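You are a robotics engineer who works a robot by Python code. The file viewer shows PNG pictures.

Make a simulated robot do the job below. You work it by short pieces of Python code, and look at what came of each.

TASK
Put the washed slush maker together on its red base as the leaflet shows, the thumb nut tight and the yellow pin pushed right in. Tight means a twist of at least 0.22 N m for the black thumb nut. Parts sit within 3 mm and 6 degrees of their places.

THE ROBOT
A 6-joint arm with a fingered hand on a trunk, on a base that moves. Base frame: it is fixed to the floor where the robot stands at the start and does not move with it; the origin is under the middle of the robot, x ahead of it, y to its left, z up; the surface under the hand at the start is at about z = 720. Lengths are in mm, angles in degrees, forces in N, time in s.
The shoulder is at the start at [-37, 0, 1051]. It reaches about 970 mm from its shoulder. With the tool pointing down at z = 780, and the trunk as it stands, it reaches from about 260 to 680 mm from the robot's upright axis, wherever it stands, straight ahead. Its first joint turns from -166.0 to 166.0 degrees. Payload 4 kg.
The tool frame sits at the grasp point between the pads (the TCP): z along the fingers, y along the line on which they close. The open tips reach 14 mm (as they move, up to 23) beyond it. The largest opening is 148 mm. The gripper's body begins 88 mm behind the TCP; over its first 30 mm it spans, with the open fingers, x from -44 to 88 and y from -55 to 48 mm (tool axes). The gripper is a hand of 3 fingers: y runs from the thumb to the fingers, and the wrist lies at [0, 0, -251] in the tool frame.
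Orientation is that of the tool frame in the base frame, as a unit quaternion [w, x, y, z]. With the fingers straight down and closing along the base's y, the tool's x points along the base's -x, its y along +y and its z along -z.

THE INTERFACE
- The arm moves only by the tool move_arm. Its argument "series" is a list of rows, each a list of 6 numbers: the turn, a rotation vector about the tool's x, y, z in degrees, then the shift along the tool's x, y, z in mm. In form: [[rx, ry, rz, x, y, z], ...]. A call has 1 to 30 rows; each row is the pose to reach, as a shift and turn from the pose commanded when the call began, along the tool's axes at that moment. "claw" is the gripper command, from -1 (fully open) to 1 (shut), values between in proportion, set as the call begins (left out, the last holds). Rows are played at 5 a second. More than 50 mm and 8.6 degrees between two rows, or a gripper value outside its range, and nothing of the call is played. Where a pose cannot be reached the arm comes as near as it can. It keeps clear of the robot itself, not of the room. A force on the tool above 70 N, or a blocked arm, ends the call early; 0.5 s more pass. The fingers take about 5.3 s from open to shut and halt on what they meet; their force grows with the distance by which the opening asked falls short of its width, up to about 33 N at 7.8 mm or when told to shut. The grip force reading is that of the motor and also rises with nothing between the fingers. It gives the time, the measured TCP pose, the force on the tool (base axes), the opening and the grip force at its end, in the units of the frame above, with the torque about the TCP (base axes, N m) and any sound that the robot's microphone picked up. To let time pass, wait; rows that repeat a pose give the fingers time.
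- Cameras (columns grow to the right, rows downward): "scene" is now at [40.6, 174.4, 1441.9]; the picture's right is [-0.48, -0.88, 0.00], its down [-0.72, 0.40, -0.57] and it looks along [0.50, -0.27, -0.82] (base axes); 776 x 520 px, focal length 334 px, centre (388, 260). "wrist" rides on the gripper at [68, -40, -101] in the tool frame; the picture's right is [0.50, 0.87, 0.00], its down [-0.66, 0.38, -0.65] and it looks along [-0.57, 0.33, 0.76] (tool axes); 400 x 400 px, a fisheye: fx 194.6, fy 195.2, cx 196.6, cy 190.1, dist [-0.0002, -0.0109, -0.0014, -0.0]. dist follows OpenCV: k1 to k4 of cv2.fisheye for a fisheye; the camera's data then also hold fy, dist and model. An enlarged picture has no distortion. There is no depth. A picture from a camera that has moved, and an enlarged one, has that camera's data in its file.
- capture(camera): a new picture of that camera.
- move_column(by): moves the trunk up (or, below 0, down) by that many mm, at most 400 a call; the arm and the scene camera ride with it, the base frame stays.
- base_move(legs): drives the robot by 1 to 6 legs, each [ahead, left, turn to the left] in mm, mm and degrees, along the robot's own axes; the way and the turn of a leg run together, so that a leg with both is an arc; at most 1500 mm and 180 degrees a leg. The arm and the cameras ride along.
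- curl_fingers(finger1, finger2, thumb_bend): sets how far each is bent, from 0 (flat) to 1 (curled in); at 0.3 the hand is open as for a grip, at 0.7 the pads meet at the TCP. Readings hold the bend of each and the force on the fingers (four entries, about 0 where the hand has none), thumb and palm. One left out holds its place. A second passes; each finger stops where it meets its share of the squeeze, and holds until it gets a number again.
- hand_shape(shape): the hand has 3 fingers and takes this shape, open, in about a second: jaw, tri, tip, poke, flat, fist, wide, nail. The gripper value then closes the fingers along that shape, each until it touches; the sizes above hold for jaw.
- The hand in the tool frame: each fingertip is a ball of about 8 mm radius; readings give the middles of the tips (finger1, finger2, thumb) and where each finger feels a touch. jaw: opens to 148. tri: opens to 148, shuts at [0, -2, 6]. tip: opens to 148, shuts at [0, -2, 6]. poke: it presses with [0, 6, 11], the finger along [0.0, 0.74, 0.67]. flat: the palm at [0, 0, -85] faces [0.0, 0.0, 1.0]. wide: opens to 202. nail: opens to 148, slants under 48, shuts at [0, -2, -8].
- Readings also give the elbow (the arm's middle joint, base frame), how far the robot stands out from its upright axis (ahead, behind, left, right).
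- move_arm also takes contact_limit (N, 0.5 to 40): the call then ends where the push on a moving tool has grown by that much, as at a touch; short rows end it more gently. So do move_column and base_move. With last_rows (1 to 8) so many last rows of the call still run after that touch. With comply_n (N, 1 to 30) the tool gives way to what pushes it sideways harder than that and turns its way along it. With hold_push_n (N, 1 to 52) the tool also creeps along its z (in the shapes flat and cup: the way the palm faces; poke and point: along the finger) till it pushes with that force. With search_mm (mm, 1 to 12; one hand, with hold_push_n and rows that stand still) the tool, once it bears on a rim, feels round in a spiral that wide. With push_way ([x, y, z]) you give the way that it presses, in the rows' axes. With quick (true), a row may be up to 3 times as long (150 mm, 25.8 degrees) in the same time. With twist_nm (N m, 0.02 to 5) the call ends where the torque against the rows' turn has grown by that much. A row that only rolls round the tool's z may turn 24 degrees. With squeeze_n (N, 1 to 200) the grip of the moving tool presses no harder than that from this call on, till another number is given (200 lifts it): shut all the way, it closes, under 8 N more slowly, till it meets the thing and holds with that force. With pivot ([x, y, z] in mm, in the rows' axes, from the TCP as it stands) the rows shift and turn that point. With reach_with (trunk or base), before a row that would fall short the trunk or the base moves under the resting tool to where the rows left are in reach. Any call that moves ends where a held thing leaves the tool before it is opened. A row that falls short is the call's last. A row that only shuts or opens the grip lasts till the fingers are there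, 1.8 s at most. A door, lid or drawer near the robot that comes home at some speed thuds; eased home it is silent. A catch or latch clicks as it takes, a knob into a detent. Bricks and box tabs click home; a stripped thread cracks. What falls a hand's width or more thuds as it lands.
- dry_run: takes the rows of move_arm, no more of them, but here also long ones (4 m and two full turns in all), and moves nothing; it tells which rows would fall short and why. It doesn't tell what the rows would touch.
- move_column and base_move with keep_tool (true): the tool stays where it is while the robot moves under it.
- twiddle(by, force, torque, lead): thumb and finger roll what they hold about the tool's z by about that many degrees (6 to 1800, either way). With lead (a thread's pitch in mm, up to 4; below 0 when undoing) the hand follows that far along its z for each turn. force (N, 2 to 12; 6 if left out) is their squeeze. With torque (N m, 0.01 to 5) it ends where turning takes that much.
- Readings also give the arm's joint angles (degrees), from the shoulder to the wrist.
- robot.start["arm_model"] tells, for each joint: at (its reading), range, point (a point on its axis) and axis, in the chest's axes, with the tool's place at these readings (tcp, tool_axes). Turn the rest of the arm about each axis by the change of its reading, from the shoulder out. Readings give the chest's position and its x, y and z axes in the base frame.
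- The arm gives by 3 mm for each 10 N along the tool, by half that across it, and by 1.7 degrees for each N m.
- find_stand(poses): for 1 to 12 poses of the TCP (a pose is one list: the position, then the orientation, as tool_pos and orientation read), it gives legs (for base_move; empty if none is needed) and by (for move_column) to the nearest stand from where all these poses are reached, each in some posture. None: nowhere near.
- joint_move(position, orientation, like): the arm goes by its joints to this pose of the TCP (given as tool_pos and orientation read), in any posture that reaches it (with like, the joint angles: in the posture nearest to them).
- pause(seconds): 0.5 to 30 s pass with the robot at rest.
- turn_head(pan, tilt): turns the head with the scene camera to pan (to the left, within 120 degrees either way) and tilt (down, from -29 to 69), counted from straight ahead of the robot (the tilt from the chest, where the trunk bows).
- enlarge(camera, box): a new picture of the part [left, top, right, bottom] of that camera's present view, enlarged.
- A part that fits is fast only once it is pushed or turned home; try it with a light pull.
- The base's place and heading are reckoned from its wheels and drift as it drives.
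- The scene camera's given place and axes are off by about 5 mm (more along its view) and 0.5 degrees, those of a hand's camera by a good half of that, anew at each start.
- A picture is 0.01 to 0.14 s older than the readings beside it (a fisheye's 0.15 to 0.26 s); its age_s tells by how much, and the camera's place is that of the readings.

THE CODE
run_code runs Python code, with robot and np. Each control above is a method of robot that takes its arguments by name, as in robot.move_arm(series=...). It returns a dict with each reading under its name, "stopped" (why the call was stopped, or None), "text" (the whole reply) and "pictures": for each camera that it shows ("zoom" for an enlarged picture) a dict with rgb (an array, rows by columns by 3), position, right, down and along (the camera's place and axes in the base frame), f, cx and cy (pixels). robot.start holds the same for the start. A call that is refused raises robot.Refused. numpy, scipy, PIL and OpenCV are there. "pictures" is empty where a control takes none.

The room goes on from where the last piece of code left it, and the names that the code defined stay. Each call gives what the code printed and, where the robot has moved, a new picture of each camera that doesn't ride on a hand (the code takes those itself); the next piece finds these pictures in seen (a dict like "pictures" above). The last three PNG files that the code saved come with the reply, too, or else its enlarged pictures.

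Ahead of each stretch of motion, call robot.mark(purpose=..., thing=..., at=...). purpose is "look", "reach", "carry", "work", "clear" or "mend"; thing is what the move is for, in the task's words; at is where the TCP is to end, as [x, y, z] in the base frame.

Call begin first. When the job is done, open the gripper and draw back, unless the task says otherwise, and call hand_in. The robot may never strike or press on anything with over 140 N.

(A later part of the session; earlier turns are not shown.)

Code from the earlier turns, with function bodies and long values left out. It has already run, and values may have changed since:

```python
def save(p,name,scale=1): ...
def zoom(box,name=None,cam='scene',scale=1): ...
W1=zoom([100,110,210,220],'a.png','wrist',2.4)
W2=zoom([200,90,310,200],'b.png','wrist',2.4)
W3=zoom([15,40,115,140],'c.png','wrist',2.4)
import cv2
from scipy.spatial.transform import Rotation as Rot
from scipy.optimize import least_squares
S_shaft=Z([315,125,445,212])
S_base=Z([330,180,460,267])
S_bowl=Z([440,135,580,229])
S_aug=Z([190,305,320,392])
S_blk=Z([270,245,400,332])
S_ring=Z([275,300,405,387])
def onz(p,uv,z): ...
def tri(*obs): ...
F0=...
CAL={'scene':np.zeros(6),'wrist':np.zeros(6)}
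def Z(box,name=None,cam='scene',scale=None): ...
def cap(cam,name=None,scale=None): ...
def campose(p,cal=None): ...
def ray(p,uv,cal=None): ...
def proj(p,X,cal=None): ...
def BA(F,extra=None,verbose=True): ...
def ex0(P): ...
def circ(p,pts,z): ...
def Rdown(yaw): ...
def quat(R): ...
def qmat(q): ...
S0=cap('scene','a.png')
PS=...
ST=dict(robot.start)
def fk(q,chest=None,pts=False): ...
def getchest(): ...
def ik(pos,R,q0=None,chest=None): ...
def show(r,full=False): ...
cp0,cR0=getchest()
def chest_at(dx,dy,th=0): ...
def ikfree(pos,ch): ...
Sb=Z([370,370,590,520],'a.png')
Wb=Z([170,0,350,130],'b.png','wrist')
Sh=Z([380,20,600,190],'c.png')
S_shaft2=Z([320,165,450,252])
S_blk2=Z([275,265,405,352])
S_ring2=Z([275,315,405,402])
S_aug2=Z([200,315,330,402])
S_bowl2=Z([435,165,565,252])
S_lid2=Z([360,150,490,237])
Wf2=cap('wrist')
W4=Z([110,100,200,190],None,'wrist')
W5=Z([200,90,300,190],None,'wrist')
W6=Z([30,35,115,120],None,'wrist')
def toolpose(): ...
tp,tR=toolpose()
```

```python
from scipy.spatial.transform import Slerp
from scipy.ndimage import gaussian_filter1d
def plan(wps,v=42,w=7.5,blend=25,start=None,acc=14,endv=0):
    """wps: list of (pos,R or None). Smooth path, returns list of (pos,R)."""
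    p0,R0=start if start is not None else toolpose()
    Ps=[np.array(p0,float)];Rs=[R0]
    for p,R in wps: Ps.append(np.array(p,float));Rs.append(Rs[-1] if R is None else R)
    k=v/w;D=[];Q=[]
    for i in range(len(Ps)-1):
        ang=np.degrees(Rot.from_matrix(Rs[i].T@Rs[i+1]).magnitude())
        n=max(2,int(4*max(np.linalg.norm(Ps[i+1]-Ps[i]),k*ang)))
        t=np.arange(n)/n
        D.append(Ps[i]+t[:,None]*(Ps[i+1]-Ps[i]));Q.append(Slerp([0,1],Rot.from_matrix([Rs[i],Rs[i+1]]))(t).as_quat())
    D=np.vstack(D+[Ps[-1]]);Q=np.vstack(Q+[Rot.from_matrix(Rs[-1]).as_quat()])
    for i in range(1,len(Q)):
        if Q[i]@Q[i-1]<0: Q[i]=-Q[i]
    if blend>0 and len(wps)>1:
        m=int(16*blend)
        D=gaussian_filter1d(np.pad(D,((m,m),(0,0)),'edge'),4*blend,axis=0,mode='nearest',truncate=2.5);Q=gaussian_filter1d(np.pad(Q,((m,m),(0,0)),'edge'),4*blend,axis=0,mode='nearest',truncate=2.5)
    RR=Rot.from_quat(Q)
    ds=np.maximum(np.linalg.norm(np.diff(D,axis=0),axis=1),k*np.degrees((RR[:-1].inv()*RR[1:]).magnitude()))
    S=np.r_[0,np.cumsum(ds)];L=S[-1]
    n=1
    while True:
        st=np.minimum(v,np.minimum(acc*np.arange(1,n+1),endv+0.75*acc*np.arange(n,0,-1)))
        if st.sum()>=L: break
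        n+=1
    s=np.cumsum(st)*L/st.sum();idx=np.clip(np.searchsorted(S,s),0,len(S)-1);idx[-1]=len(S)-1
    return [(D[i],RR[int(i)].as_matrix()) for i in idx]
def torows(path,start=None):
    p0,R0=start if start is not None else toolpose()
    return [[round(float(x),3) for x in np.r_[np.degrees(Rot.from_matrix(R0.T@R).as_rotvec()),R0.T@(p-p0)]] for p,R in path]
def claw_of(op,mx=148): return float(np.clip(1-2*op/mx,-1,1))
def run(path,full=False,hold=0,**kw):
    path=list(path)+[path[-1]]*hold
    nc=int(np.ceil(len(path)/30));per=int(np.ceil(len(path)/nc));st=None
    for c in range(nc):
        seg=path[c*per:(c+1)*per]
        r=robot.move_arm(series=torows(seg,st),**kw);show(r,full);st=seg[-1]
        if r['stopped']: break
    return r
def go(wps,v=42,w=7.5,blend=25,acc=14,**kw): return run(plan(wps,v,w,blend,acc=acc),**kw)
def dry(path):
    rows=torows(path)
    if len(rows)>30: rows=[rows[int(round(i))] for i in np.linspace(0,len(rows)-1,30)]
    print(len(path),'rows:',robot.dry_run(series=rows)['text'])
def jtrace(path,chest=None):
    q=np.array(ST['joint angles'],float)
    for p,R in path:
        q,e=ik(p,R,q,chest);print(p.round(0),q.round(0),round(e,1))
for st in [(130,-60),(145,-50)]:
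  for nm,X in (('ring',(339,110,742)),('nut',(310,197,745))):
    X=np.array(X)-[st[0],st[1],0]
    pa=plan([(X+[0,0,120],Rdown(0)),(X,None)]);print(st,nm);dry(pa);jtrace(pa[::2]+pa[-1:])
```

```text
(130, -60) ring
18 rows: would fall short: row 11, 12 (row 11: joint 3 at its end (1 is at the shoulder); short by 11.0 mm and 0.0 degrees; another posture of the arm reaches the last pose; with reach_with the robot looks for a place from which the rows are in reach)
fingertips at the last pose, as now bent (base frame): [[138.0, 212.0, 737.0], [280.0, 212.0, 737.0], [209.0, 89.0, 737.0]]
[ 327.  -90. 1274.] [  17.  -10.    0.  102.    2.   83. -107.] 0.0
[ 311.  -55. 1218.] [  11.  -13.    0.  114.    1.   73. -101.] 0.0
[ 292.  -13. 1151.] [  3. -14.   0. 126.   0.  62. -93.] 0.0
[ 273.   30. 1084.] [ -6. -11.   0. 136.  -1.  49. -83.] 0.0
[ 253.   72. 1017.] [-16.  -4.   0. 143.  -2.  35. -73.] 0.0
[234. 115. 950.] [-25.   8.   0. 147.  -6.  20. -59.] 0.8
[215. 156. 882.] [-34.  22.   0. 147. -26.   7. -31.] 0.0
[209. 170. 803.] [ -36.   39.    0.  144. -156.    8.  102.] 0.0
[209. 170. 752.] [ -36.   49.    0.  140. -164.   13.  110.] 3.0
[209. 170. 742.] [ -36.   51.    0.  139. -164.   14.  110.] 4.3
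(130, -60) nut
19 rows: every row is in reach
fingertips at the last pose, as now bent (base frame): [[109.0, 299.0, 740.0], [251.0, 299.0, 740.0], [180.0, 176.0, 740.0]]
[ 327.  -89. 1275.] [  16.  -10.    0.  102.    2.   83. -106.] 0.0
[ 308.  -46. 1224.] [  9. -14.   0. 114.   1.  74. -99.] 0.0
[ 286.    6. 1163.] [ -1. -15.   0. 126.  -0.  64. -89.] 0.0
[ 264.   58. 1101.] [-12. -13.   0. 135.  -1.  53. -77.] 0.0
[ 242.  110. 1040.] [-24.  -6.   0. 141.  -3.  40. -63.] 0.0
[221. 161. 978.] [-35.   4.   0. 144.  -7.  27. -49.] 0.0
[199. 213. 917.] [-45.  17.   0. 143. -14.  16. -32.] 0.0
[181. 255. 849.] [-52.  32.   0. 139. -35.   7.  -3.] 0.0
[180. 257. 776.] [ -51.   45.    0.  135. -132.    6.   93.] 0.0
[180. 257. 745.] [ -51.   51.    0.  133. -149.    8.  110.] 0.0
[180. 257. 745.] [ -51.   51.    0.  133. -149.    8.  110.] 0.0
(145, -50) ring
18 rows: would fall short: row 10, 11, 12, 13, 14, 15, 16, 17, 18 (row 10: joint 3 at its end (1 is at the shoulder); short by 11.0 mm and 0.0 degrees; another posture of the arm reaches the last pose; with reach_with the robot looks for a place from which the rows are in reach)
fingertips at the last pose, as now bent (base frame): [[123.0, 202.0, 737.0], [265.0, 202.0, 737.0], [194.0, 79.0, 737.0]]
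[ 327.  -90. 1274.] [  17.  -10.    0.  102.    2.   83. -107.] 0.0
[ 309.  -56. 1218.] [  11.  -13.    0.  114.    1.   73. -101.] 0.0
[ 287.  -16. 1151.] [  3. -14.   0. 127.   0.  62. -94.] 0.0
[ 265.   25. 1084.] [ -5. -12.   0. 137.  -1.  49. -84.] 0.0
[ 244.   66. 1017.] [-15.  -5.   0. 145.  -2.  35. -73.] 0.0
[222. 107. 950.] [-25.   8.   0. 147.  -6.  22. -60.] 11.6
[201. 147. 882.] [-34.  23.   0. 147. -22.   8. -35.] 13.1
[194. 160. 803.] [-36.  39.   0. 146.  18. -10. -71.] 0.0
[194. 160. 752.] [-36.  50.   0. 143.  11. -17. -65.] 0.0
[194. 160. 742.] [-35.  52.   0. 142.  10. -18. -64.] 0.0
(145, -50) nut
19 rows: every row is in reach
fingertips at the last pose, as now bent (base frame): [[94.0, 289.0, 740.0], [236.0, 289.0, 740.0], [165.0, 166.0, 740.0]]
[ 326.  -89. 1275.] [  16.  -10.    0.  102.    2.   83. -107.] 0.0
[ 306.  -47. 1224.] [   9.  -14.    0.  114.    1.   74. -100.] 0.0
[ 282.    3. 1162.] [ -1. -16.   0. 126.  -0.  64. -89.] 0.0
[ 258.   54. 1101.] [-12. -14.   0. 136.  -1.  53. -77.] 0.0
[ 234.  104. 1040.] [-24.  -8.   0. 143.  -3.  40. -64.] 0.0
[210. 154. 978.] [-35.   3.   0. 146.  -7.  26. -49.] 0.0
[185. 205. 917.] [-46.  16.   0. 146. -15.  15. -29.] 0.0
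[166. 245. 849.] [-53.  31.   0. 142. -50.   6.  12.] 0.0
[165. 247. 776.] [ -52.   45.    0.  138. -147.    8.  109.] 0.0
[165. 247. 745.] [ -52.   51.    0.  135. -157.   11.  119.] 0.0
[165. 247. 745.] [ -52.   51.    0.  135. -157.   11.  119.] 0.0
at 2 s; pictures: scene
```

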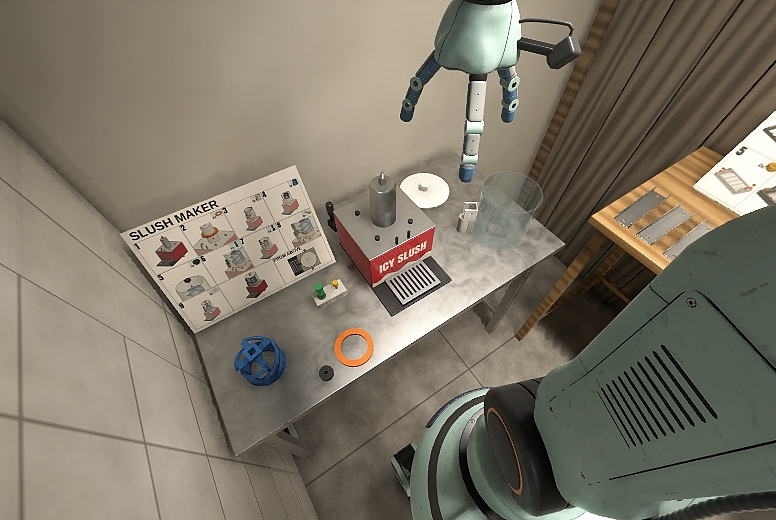

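```python
th=4.2
ex=np.array([np.cos(np.radians(th)),np.sin(np.radians(th)),0]);ey=np.array([-ex[1],ex[0],0]);ez=np.array([0,0,1.])
def Rpin(roll,ey=ey):
    zz=ey;yy=np.cross(ey,ez);xx=np.cross(yy,zz)   # thumb away from the bowl at roll 0
    return np.stack([xx,yy,zz],1)@Rot.from_euler('z',roll,degrees=True).as_matrix()
print(onz(S0,np.array([612,188])*1.6,750),onz(S0,np.array([712,265])*1.6,750))
for st in [(100,-190,0),(110,-200,0),(120,-220,0),(110,-200,10)]:
    print(st);ch=chest_at(*st)
    for k in PS:
        q,e=ik(np.array(PS[k][0],float),Rdown(0),[0,40,0,90,0,40,-90],ch);print('   ',k,q.round(0),round(e,1))
    for roll in (0,120,240):
      for y in (-150,-230):
        q,e=ik(np.array([492.,y,975]),Rpin(roll),[30,40,0,110,-70,100,0],ch);print('    pin',roll,y,q.round(0),round(e,1),'cam',Rpin(roll)@[68,-40,0])
```

```text
[ 368.83 -758.29  750.  ] [  58.47 -751.86  750.  ]
(100, -190, 0)
    ring [-48.  52.   0. 120. -46.   6.   3.] 0.0
    ringup [-10.  19.   0. 100.  -1.  56. -79.] 0.0
    bowl [  35.   38.    0.  110.    6.   28. -130.] 0.0
    bowlup [-11.  13.   0.  86.  -1.  76. -79.] 0.0
    aug [-57.  58.   0.  77.  -7.  42. -28.] 0.0
    nut [-58.  55.   0. 110. -20.  13. -12.] 0.0
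    handle [-15.  68.   0.  50.  -2.  57. -74.] 0.0
    handleup [-16.  53.   0.  49.  -2.  73. -74.] 0.0
    lid [  14.   74.    0.   48.    2.   53. -105.] 0.0
    plg [-36.  51.   0.  96.  -7.  29. -48.] 0.0
    pin [-32.  52.   0. 100.  -7.  24. -52.] 0.0
    augup [-11.  14.   0.  91.  -1.  70. -79.] 0.0
    pin 0 -150 [ 26.  57.   0. 103.  62.  99. -78.] 0.0 cam [-39.89  -2.93  68.  ]
    pin 0 -230 [ 33.  60.   0.  94.  55. 105. -74.] 0.0 cam [-39.89  -2.93  68.  ]
    pin 120 -150 [ 26.  57.   0. 103.  62.  99.  42.] 0.0 cam [78.68  5.78  0.64]
    pin 120 -230 [ 33.  60.   0.  94.  55. 105.  46.] 0.0 cam [78.68  5.78  0.64]
    pin 240 -150 [ 26.  57.   0. 103.  62.  99. 162.] 0.0 cam [-38.79  -2.85 -68.64]
    pin 240 -230 [ 33.  60.   0.  94.  55. 105. 166.] 0.0 cam [-38.79  -2.85 -68.64]
(110, -200, 0)
    ring [-50.  52.   0. 120. -45.   6.   5.] 0.0
    ringup [-12.  18.   0. 101.  -1.  56. -78.] 0.0
    bowl [  35.   37.    0.  113.    7.   27. -130.] 0.0
    bowlup [-12.  12.   0.  88.  -1.  75. -78.] 0.0
    aug [-59.  59.   0.  76.  -7.  42. -26.] 0.0
    nut [-60.  55.   0. 110. -20.  14. -11.] 0.0
    handle [-17.  67.   0.  53.  -2.  55. -72.] 0.0
    handleup [-17.  52.   0.  52.  -2.  71. -73.] 0.0
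    lid [  13.   71.    0.   54.    2.   50. -104.] 0.0
    plg [-38.  51.   0.  97.  -7.  28. -46.] 0.0
    pin [-33.  51.   0. 101.  -7.  23. -50.] 0.0
    augup [-12.  13.   0.  93.  -1.  69. -78.] 0.0
    pin 0 -150 [ 25.  56.   0. 106.  62.  98. -80.] 0.0 cam [-39.89  -2.93  68.  ]
    pin 0 -230 [ 33.  59.   0.  97.  55. 104. -76.] 0.0 cam [-39.89  -2.93  68.  ]
    pin 120 -150 [ 25.  56.   0. 106.  62.  98.  40.] 0.0 cam [78.68  5.78  0.64]
    pin 120 -230 [ 33.  59.   0.  97.  55. 104.  44.] 0.0 cam [78.68  5.78  0.64]
    pin 240 -150 [ 25.  56.   0. 106.  62.  98. 160.] 0.0 cam [-38.79  -2.85 -68.64]
    pin 240 -230 [ 33.  59.   0.  97.  55. 104. 164.] 0.0 cam [-38.79  -2.85 -68.64]
(120, -220, 0)
    ring [-53.  53.   0. 118. -37.   7.  -0.] 0.0
    ringup [-14.  17.   0. 102.  -2.  55. -75.] 0.0
    bowl [  33.   35.    0.  117.    7.   24. -130.] 0.0
    bowlup [-15.  11.   0.  89.  -1.  75. -75.] 0.0
    aug [-60.  60.   0.  72.  -7.  45. -25.] 0.0
    nut [-62.  56.   0. 107. -18.  16. -11.] 0.0
    handle [-18.  66.   0.  54.  -2.  55. -70.] 0.0
    handleup [-19.  51.   0.  54.  -2.  70. -71.] 0.0
    lid [  12.   69.    0.   60.    1.   46. -103.] 0.0
    plg [-40.  52.   0.  96.  -7.  29. -44.] 0.0
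    pin [-36.  52.   0. 100.  -8.  24. -47.] 0.0
    augup [-15.  12.   0.  94.  -1.  69. -75.] 0.0
    pin 0 -150 [ 23.  55.   0. 109.  63.  97. -82.] 0.0 cam [-39.89  -2.93  68.  ]
    pin 0 -230 [ 32.  58.   0. 102.  56. 102. -78.] 0.0 cam [-39.89  -2.93  68.  ]
    pin 120 -150 [ 23.  55.   0. 109.  63.  97.  38.] 0.0 cam [78.68  5.78  0.64]
    pin 120 -230 [ 32.  58.   0. 101.  56. 102.  42.] 0.0 cam [78.68  5.78  0.64]
    pin 240 -150 [ 23.  55.   0. 109.  63.  97. 158.] 0.0 cam [-38.79  -2.85 -68.64]
    pin 240 -230 [ 32.  58.   0. 102.  56. 102. 162.] 0.0 cam [-38.79  -2.85 -68.64]
(110, -200, 10)
    ring [-41.  52.   0. 120. -38.   6.  -2.] 0.0
    ringup [ -2.  18.   0. 101.  -0.  56. -78.] 0.0
    bowl [  44.   37.    0.  113.    8.   27. -132.] 0.0
    bowlup [ -2.  12.   0.  88.  -0.  75. -78.] 0.0
    aug [-49.  58.   0.  76.  -6.  43. -27.] 0.0
    nut [-50.  54.   0. 109. -17.  14. -13.] 0.0
    handle [ -7.  67.   0.  53.  -1.  56. -73.] 0.0
    handleup [ -7.  52.   0.  52.  -1.  71. -73.] 0.0
    lid [  23.   71.    0.   54.    3.   49. -104.] 0.0
    plg [-28.  51.   0.  96.  -5.  28. -47.] 0.0
    pin [-24.  51.   0. 101.  -5.  23. -51.] 0.0
    augup [ -2.  13.   0.  93.  -0.  69. -78.] 0.0
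    pin 0 -150 [ 34.  57.   0. 106.  63.  99. -80.] 0.0 cam [-39.89  -2.93  68.  ]
    pin 0 -230 [ 43.  59.   0.  98.  56. 104. -77.] 0.0 cam [-39.89  -2.93  68.  ]
    pin 120 -150 [ 34.  57.   0. 106.  63.  99.  40.] 0.0 cam [78.68  5.78  0.64]
    pin 120 -230 [ 43.  59.   0.  98.  56. 104.  43.] 0.0 cam [78.68  5.78  0.64]
    pin 240 -150 [ 34.  57.   0. 106.  63.  99. 160.] 0.0 cam [-38.79  -2.85 -68.64]
    pin 240 -230 [ 43.  59.   0.  98.  56. 104. 163.] 0.0 cam [-38.79  -2.85 -68.64]
at 2 s; pictures: none, as the robot has not moved
```

```python
robot.mark(purpose='reach',thing='orange seal ring',at=[339,110,742])
r=robot.base_move(legs=[[115,-215,0]]);show(r,True)
```

```text
time: 4.4
tool_pos: [440.2, -308.5, 1285.4]
orientation: [0.002, -0.001, 1.0, 0.0]
force: [0.3, 0.3, 0.2]
torque: [-0.01, 0.0, 0.0]
opening: 148.1
grip_force: 0.0
shape: jaw
bend: [0.3, 0.3, 0.3]
finger forces: [0.1, 0.0, 0.0, 0.0, 0.1, 0.0]
fingertips: [[70.8, 41.0, 6.2], [-71.6, 40.9, 5.2], [0.0, -81.6, 6.6]]
joint angles: [17.4, -9.4, 0.0, 99.7, 1.7, 84.4, -107.5]
elbow: [108.0, -207.9, 1531.8]
trunk travel left (down, up): [-303.0, 14.0]
robot x, y, heading: [112.9, -213.1, 0.2]
stands out: [414.0, 260.0, 355.0, 260.0]
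chest position: [65.1, -212.2, 1158.2]
chest axes: [[0.9956, 0.0036, -0.0937], [-0.0036, 1.0, -0.0003], [0.0937, 0.0007, 0.9956]]
head pan, tilt: [-28.8, 55.3]
at 4 s; pictures: scene
```

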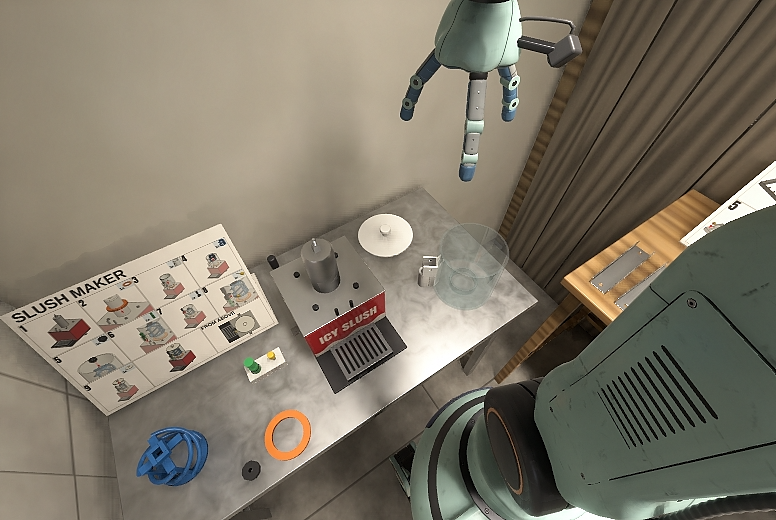

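```python
for p in (S_shaft,S_base,S_bowl,S_aug,S_blk,S_ring,W1,W2,W3,S_shaft2,S_blk2,S_ring2,S_aug2,S_bowl2,S_lid2,W4,W5,W6,Wf2,S0,Sh): p['old']=True
T_m=Z([260,230,400,340],'a.png');T_blk=Z([205,335,345,430],'b.png');T_ring=Z([205,400,335,487],'c.png')
T_aug=Z([110,412,240,499]);T_bowl=Z([400,218,540,312]);T_lid=Z([325,195,455,282]);T_h=Z([380,20,600,190]);T_f=cap('scene')
T_shaft=Z([255,225,385,312])
Vf=cap('wrist')
print(T_m['position'],T_m['along'])
```

```text
[ 142.5  -38.  1546.2] [ 0.5  -0.27 -0.82]
at 4 s; pictures: a.png, b.png, c.png
```

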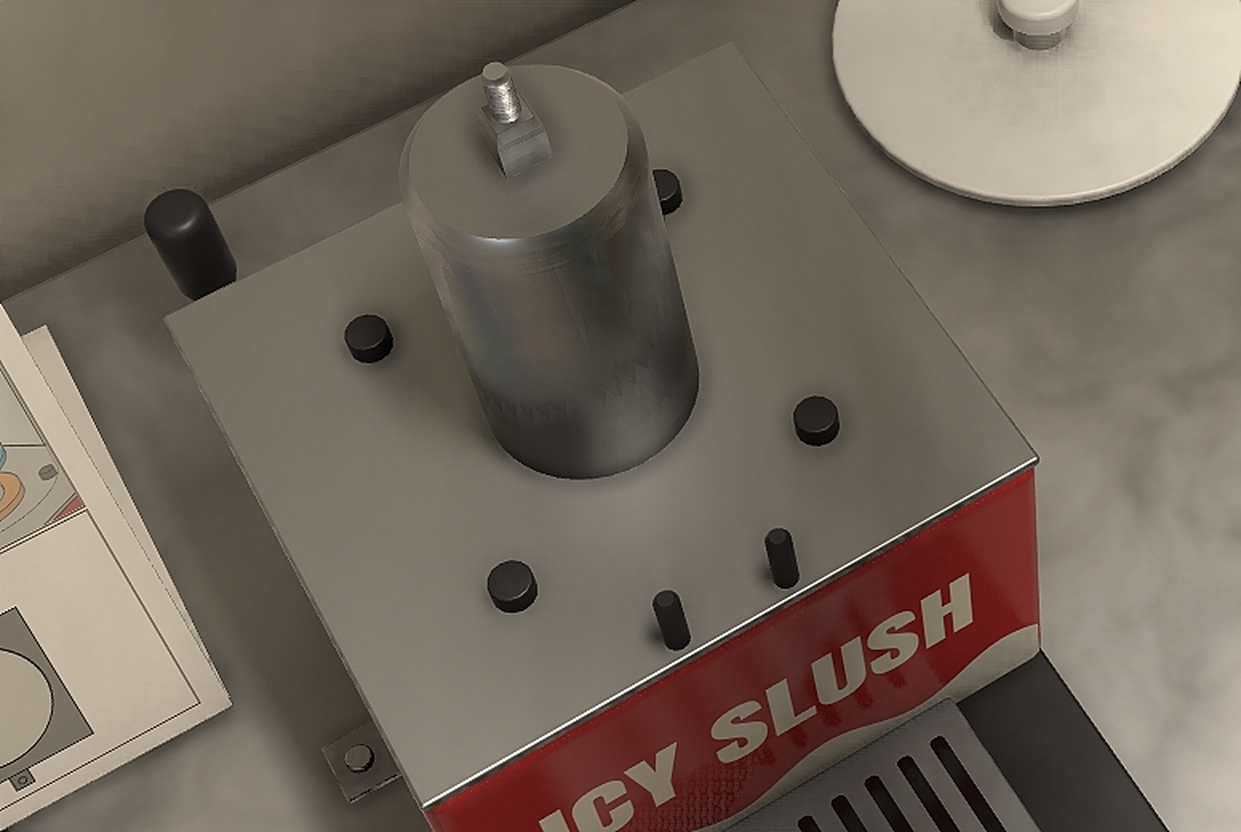

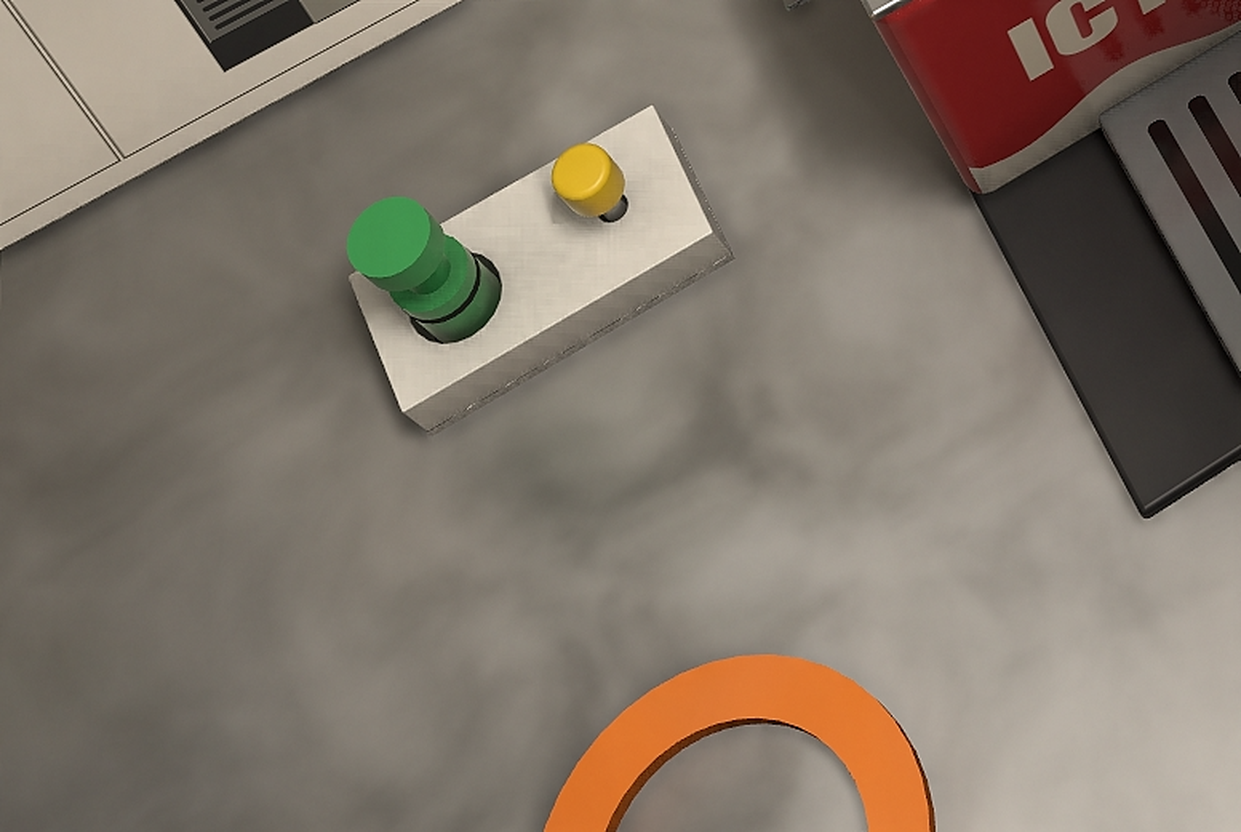

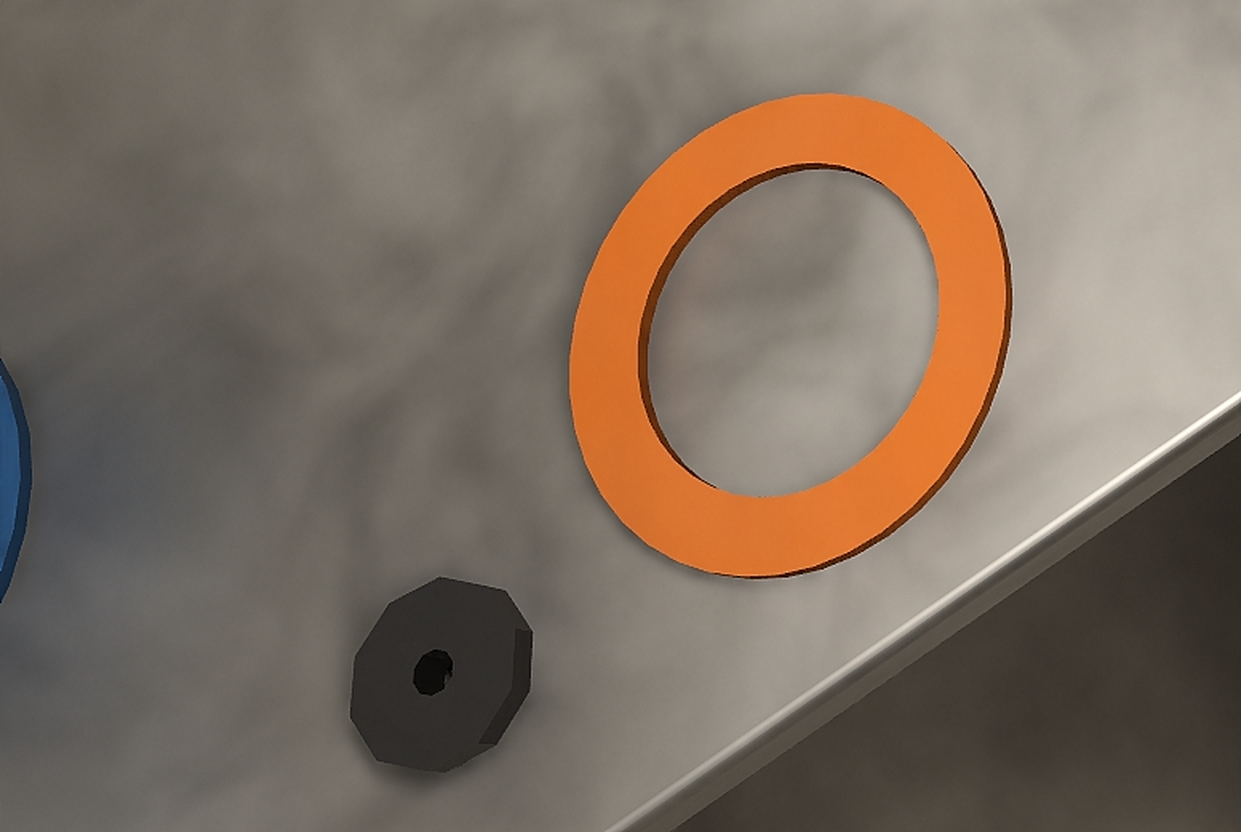

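```python
save(T_aug,'a.png',1.6);save(T_bowl,'b.png',1.6);save(Vf,'c.png',2.4)
```

```text
at 4 s; pictures: a.png, b.png, c.png
```

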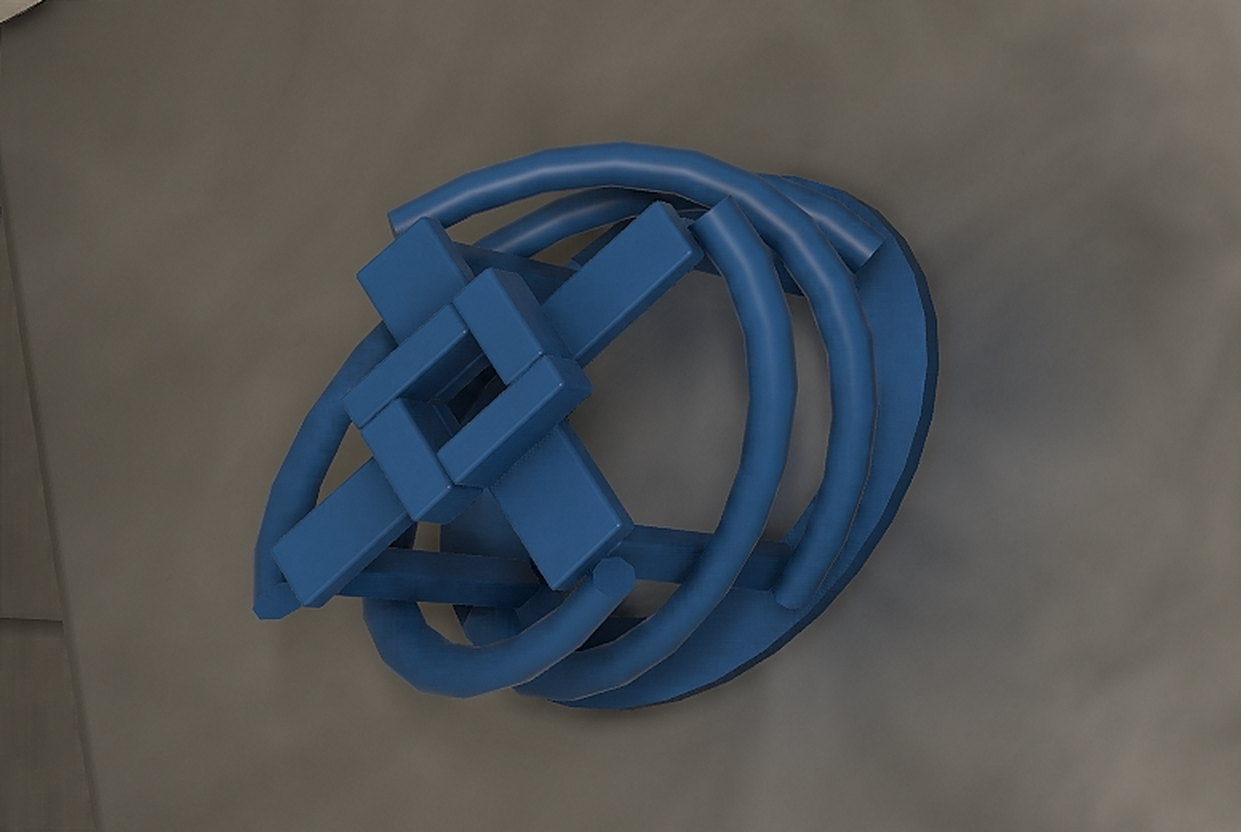

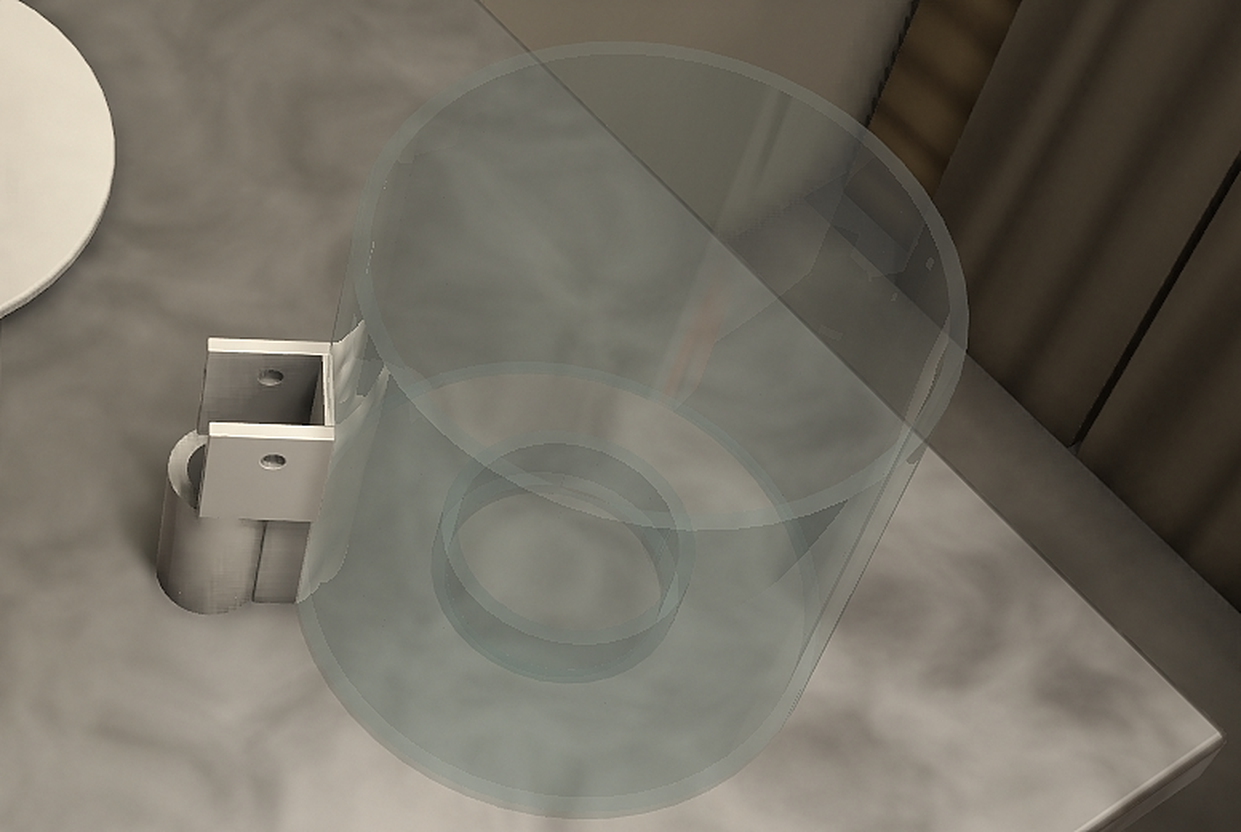

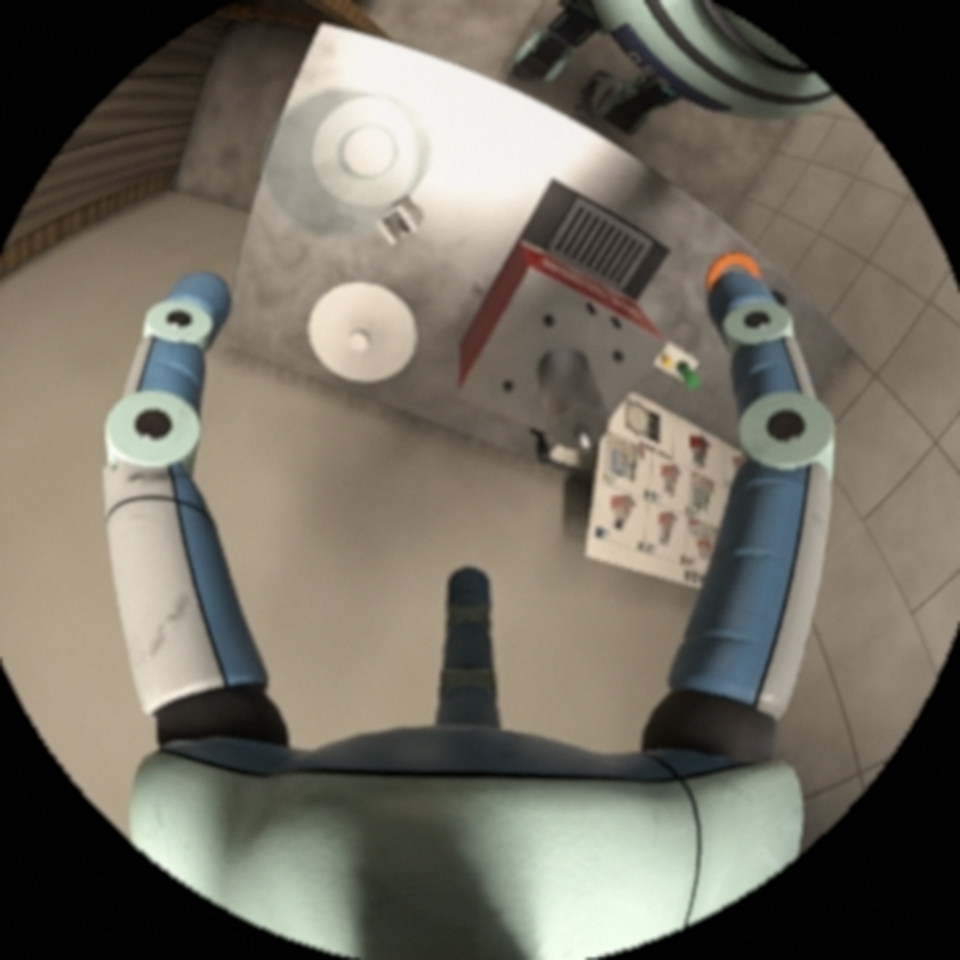

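```python
V_m=Z([190,95,295,200],'a.png','wrist');V_bowl=Z([108,30,184,106],'b.png','wrist');V_lid=Z([120,85,196,161],'c.png','wrist')
V_h=Z([195,150,262,217],None,'wrist')
```

```text
at 4 s; pictures: a.png, b.png, c.png
```

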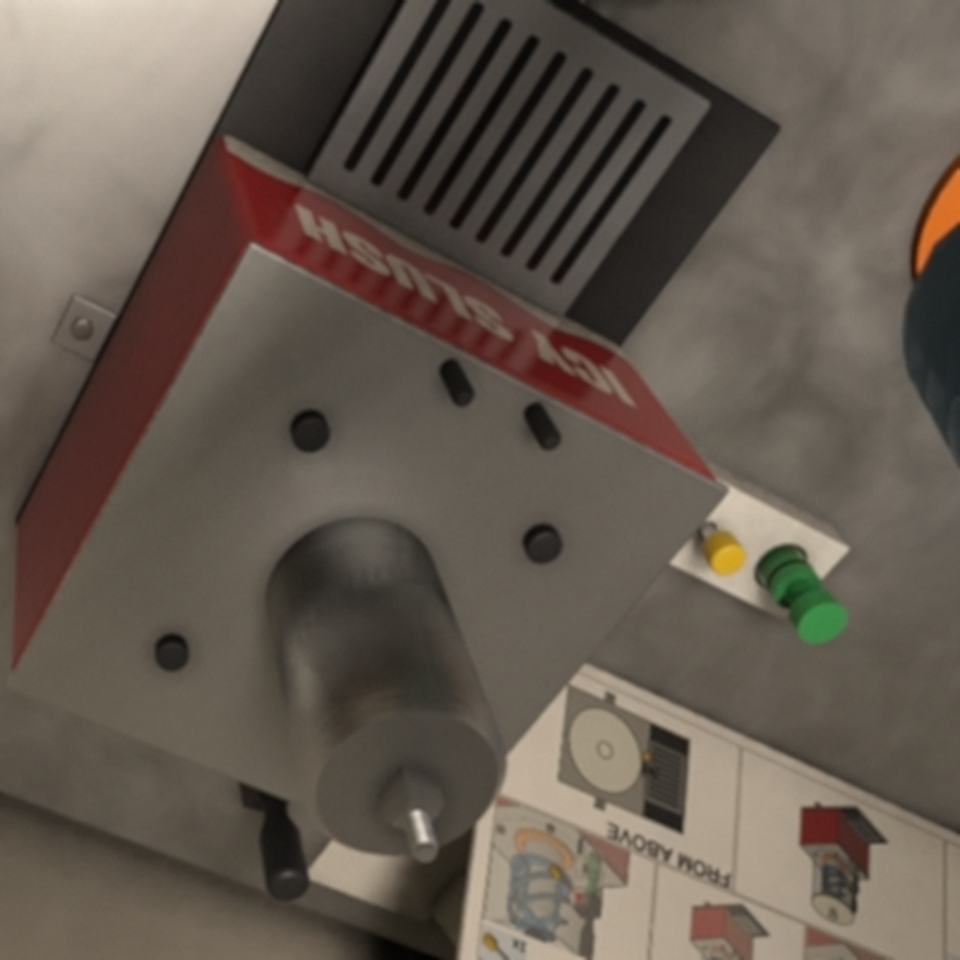

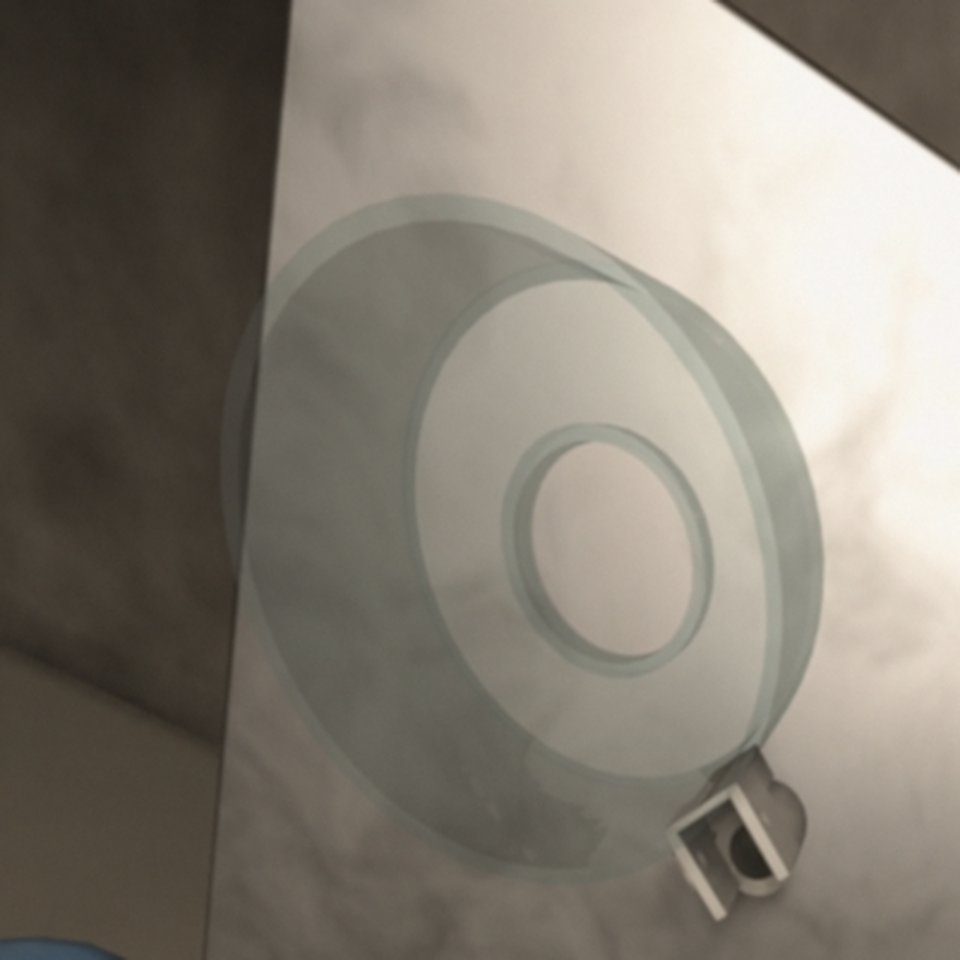

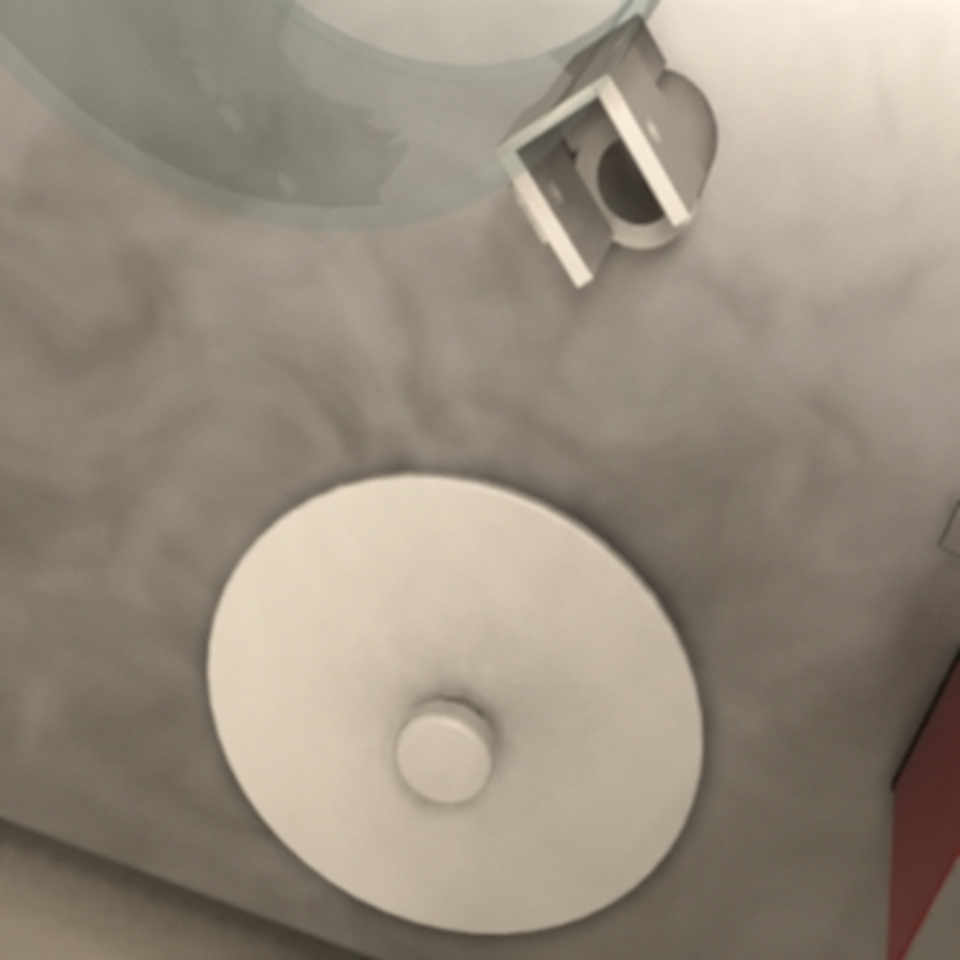

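```python
CAL['old']=np.zeros(3);CAL['views']={}
def vkey(p): return (p['cam'],)+tuple(np.round(p['position'],1))
def campose(p,cal=None):
    cal=cal or CAL;e=cal[p['cam']]+cal['views'].get(vkey(p),0)
    if '_R' not in p:
        R=np.stack([p['right'],p['down'],p['along']],1);U,_,Vt=np.linalg.svd(R);p['_R']=U@Vt
    R=p['_R']
    o=np.array(p['position'],float)+R@e[:3];R=R@cv2.Rodrigues(np.radians(e[3:]))[0]
    if p.get('old'):
        d=cal['old'];Rz=cv2.Rodrigues(np.array([0,0,np.radians(d[2])]))[0];o=Rz@o+[d[0],d[1],0];R=Rz@R
    return o,R
def BA(F,extra=None,verbose=True,vs=(0.35,0.04)):
    names=list(F);X0=np.array([tri(*F[k])[0] for k in names])
    pics={}
    for i,k in enumerate(names):
        for p,uv in F[k]: pics.setdefault(id(p),[p,[],[]]);pics[id(p)][1].append(i);pics[id(p)][2].append(uv)
    vk=sorted({vkey(v[0]) for v in pics.values()});nv=len(vk);o=15+6*nv
    def mk(v): return {'scene':v[:6],'wrist':v[6:12],'old':v[12:15],'views':dict(zip(vk,v[15:o].reshape(-1,6)))}
    def res(v):
        cal=mk(v);X=v[o:].reshape(-1,3);r=[]
        for p,ii,uv in pics.values():
            dist=np.linalg.norm(X0[ii]-p['position'],axis=1)
            sg=np.hypot(1.5,0.2*p['f']*p['s']/dist)
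            r.append(((proj(p,X[ii],cal)-uv)/sg[:,None]).ravel())
        r+=[v[:6]/[4,4,7,.4,.4,.4],v[6:12]/[2.2,2.2,3.5,.25,.25,.25],v[12:15]/[5,5,.5],(v[15:o].reshape(-1,6)/np.repeat(vs,3)).ravel()]
        if extra: r.append(np.array(extra(dict(zip(names,X)),cal)))
        return np.concatenate(r)
    s=least_squares(res,np.r_[CAL['scene'],CAL['wrist'],CAL['old'],np.zeros(6*nv),X0.ravel()],loss='soft_l1',f_scale=2,x_scale='jac')
    CAL.update(mk(s.x))
    sd=np.sqrt(np.diag(np.linalg.inv(s.jac.T@s.jac)))
    P=dict(zip(names,s.x[o:].reshape(-1,3)))
    print('cost',round(s.cost,1),'scene',CAL['scene'],sd[:6]);print('wrist',CAL['wrist'],sd[6:12],'old',CAL['old'])
    if verbose:
        for k in vk: print(k[0],np.array(k[1:]),CAL['views'][k])
        for i,k in enumerate(names): print(k,P[k],'sd',sd[o+3*i:o+3+3*i],'px',np.array([np.linalg.norm(proj(p,P[k])-uv) for p,uv in F[k]]).round(1))
    return P
F={k:list(v) for k,v in F0.items()}
def add(p,**kw):
    for k,uv in kw.items(): F.setdefault(k,[]).append((p,uv))
del F['aug'];del F['hand']
add(T_m,tip=(495,71),padFL=(510,580),padFR=(816,414),padBL=(366,332),postL=(665,599),postR=(778,537),cFL=(422,806),cFR=(1038,458),cBL=(165,318),cBR=(730,43))
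add(T_blk,pin=(582,171),plg=(390,237),blk1=(403,412),blk2=(653,105),tray=(1145,512))
add(T_ring,nut=(433,672))
add(V_m,tip=(425,853),padFL=(544,546),padFR=(311,434),postL=(549,440),postR=(463,396),cFL=(728,487),cFR=(252,243),cBR=(8,683),pin=(727,559),plg=(822,623),blk1=(850,548),blk2=(669,562),tray=(781,127))
add(S_aug,a1=(310,223),a2=(592,164),a3=(258,444),a4=(447,201),a5=(322,302))
add(T_aug,a1=(357,275),a2=(659,201),a3=(271,550),a4=(489,268),a5=(344,399))
add(S_bowl,k1=(301,446),k2=(424,448));add(T_bowl,k1=(209,436),k2=(334,440),k3=(209,338));add(V_lid,k1=(692,217),k2=(609,76),k3=(580,289))
def ex0(P,cal):
    return [(P['padFL'][2]-P['padFR'][2])/.3,(P['padFL'][2]-P['padBL'][2])/.3,(P['cFL'][2]-P['cFR'][2])/.3,(P['cFL'][2]-P['cBL'][2])/.5,(P['cFL'][2]-P['cBR'][2])/.5,(P['postL'][2]-P['postR'][2])/.3,(P['blk1'][2]-P['blk2'][2])/.3,
      *((P['tip'][:2]-(P['padBL'][:2]+P['padFR'][:2])/2)/.3)]
P=BA(F,ex0)
for zz in (724,727,730):
  print('ring out',circ(S_ring,[(735,122),(517,328),(935,305),(715,518),(585,185),(870,455)],zz),circ(T_ring,[(825,93),(569,375),(750,575),(1006,290),(650,180)],zz))
  print('ring in',circ(S_ring,[(735,180),(582,322),(870,305),(720,453)],zz),circ(T_ring,[(815,163),(638,355),(939,300),(765,497)],zz))
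```

```text
cost 66.3 scene [ 2.34  0.76 -5.77  0.02 -0.6   0.16] [2.72 2.36 4.07 0.16 0.17 0.19]
wrist [-0.06  0.43  2.01  0.24 -0.24 -0.03] [2.03 2.01 3.2  0.16 0.18 0.18] old [-2.4   2.88  0.24]
scene [  40.6  174.4 1441.9] [ 0.19 -0.2   0.04  0.04  0.03  0.01]
scene [ 142.5  -38.  1546.2] [-0.17  0.21 -0.05 -0.04 -0.03 -0.01]
wrist [ 263.  -137.9 1288.6] [ 0.29  0.04  0.05 -0.01  0.04  0.01]
wrist [ 372.5 -346.9 1387.5] [-0.29 -0.03 -0.03  0.01 -0.05 -0.01]
tip [ 574.6   -97.96 1028.77] sd [3.17 3.13 3.88] px [0.7 0.9 1.3 0.8]
padFL [518.55 -50.02 876.53] sd [3.07 3.42 4.92] px [1.1 0.5 0.3 1.4]
padFR [ 526.64 -154.12  876.57] sd [2.99 2.91 4.92] px [1.5 1.1 0.2 0.7]
padBL [622.57 -41.87 876.51] sd [3.49 3.57 4.94] px [0.7 1.4 0.5]
postL [481.4  -86.77 893.89] sd [2.95 3.16 4.7 ] px [0.8 1.3 0.8 1.2]
postR [ 484.19 -123.55  893.9 ] sd [2.93 2.99 4.7 ] px [0.6 0.2 0.3 0.6]
cFL [467.99  -2.1  868.36] sd [3.04 3.65 4.92] px [1.1 0.8 0.9 2.8]
cFR [ 483.95 -209.18  868.39] sd [2.9  2.72 4.92] px [1.4 2.  0.1 1.8]
cBL [664.57  13.98 868.6 ] sd [3.9  4.02 4.95] px [1.2 4.7 1.7]
pin [510.51  88.21 771.75] sd [3.39 4.41 5.76] px [0.5 0.7 1.  0.6]
plg [506.7  134.22 794.17] sd [3.43 4.7  5.58] px [0.6 1.3 0.6 0.8]
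nut [308.36 203.21 739.12] sd [3.56 5.15 5.85] px [0.2 0.6 0.3]
blk1 [482.53 154.79 743.69] sd [3.46 4.91 6.  ] px [1.  1.1 1.2 1.3]
blk2 [532.24  69.73 743.76] sd [3.49 4.34 6.01] px [ 1.4  2.3  2.2 26.9]
tray [368.17  -9.94 725.92] sd [3.16 3.7  5.98] px [0.5 0.5 0.5 0.5]
cBR [ 680.69 -193.63  868.17] sd [3.71 3.09 4.96] px [1.9 2.4]
a1 [442.1  351.66 803.96] sd [3.83 6.44 5.73] px [0.4 0.3]
a2 [427.05 294.38 802.64] sd [3.67 5.91 5.66] px [0.3 0.3]
a3 [397.95 372.37 803.68] sd [3.83 6.61 5.75] px [1.  0.9]
a4 [425.96 321.71 815.09] sd [3.72 6.13 5.58] px [0.1 0.1]
a5 [414.42 349.69 817.14] sd [3.77 6.38 5.6 ] px [0.8 0.7]
k1 [ 519.5  -340.47  824.18] sd [3.07 2.57 5.42] px [0.6 0.7 0.2]
k2 [ 500.76 -371.97  824.36] sd [3.04 2.56 5.42] px [1.1 0.1 0.9]
k3 [ 549.56 -358.74  825.18] sd [3.23 2.63 5.66] px [1.1 0.9]
ring out (array([339.85, 115.5 ,  50.12]), np.float64(0.20655055032709413)) (array([339.61, 116.19,  49.98]), np.float64(0.41941421909281473))
ring in (array([339.91, 115.63,  34.59]), np.float64(0.05071765612822787)) (array([339.65, 116.28,  34.62]), np.float64(0.051525688445380524))
ring out (array([338.58, 115.76,  49.92]), np.float64(0.20569265665554326)) (array([338.87, 115.63,  49.8 ]), np.float64(0.4178917092001271))
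ring in (array([338.64, 115.89,  34.44]), np.float64(0.05050700357194415)) (array([338.92, 115.72,  34.5 ]), np.float64(0.05133864576190916))
ring out (array([337.31, 116.01,  49.71]), np.float64(0.2048347629849232)) (array([338.14, 115.07,  49.62]), np.float64(0.4163691986687894))
ring in (array([337.36, 116.14,  34.3 ]), np.float64(0.05029635133875132)) (array([338.19, 115.16,  34.37]), np.float64(0.05115160301160415))
at 4 s; pictures: none, as the robot has not moved
```

```python
F['blk2']=F['blk2'][:3]
ringc=np.array([338.8,115.7])
pa=plan([([345,105,890],Rdown(0)),([*ringc,830],None),([*ringc,785],None)],blend=20)
dry(pa);jtrace(pa[-7:])
robot.mark(purpose='reach',thing='orange seal ring',at=[339,116,742])
r=run(pa,claw=claw_of(112),full=True)
U1=cap('wrist','a.png')
```

```text
19 rows: every row is in reach
fingertips at the last pose, as now bent (base frame): [[268.0, 157.0, 780.0], [410.0, 157.0, 780.0], [339.0, 34.0, 780.0]]
[359.  46. 946.] [-45.  18.   0. 131.  -8.  27. -38.] 0.0
[352.  76. 918.] [-48.  24.   0. 128. -10.  25. -33.] 0.0
[345. 101. 886.] [-51.  30.   0. 125. -11.  22. -28.] 0.0
[341. 112. 847.] [-52.  37.   0. 123. -14.  17. -24.] 0.0
[339. 115. 816.] [-52.  42.   0. 122. -18.  14. -20.] 0.0
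[339. 116. 795.] [-52.  45.   0. 121. -21.  12. -17.] 0.0
[339. 116. 785.] [-52.  46.   0. 120. -23.  11. -16.] 0.0
time: 8.5
tool_pos: [339.9, 115.4, 786.4]
orientation: [0.001, -0.001, 1.0, 0.0]
force: [-0.1, 0.4, 0.3]
torque: [0.02, 0.0, -0.02]
opening: 111.7
grip_force: 0.1
shape: jaw
bend: [0.4, 0.4, 0.4]
finger forces: [0.1, 0.1, 0.0, 0.1, 0.0, 0.0]
fingertips: [[55.7, 32.0, 6.1], [-55.6, 32.2, 6.7], [0.0, -64.5, 5.7]]
joint angles: [-52.4, 46.2, 0.0, 120.2, -23.3, 11.2, -14.9]
elbow: [298.1, 20.7, 1370.7]
joints allow a turn about the tool's z of: [190.0, -160.0]
trunk travel left (down, up): [-303.0, 14.0]
robot x, y, heading: [113.1, -213.5, 0.2]
stands out: [306.0, 260.0, 379.0, 260.0]
chest position: [66.5, -213.9, 1159.4]
chest axes: [[0.9956, 0.0036, -0.094], [-0.0036, 1.0, 0.0], [0.094, 0.0003, 0.9956]]
head pan, tilt: [-28.8, 55.3]
at 9 s; pictures: scene, a.png
```

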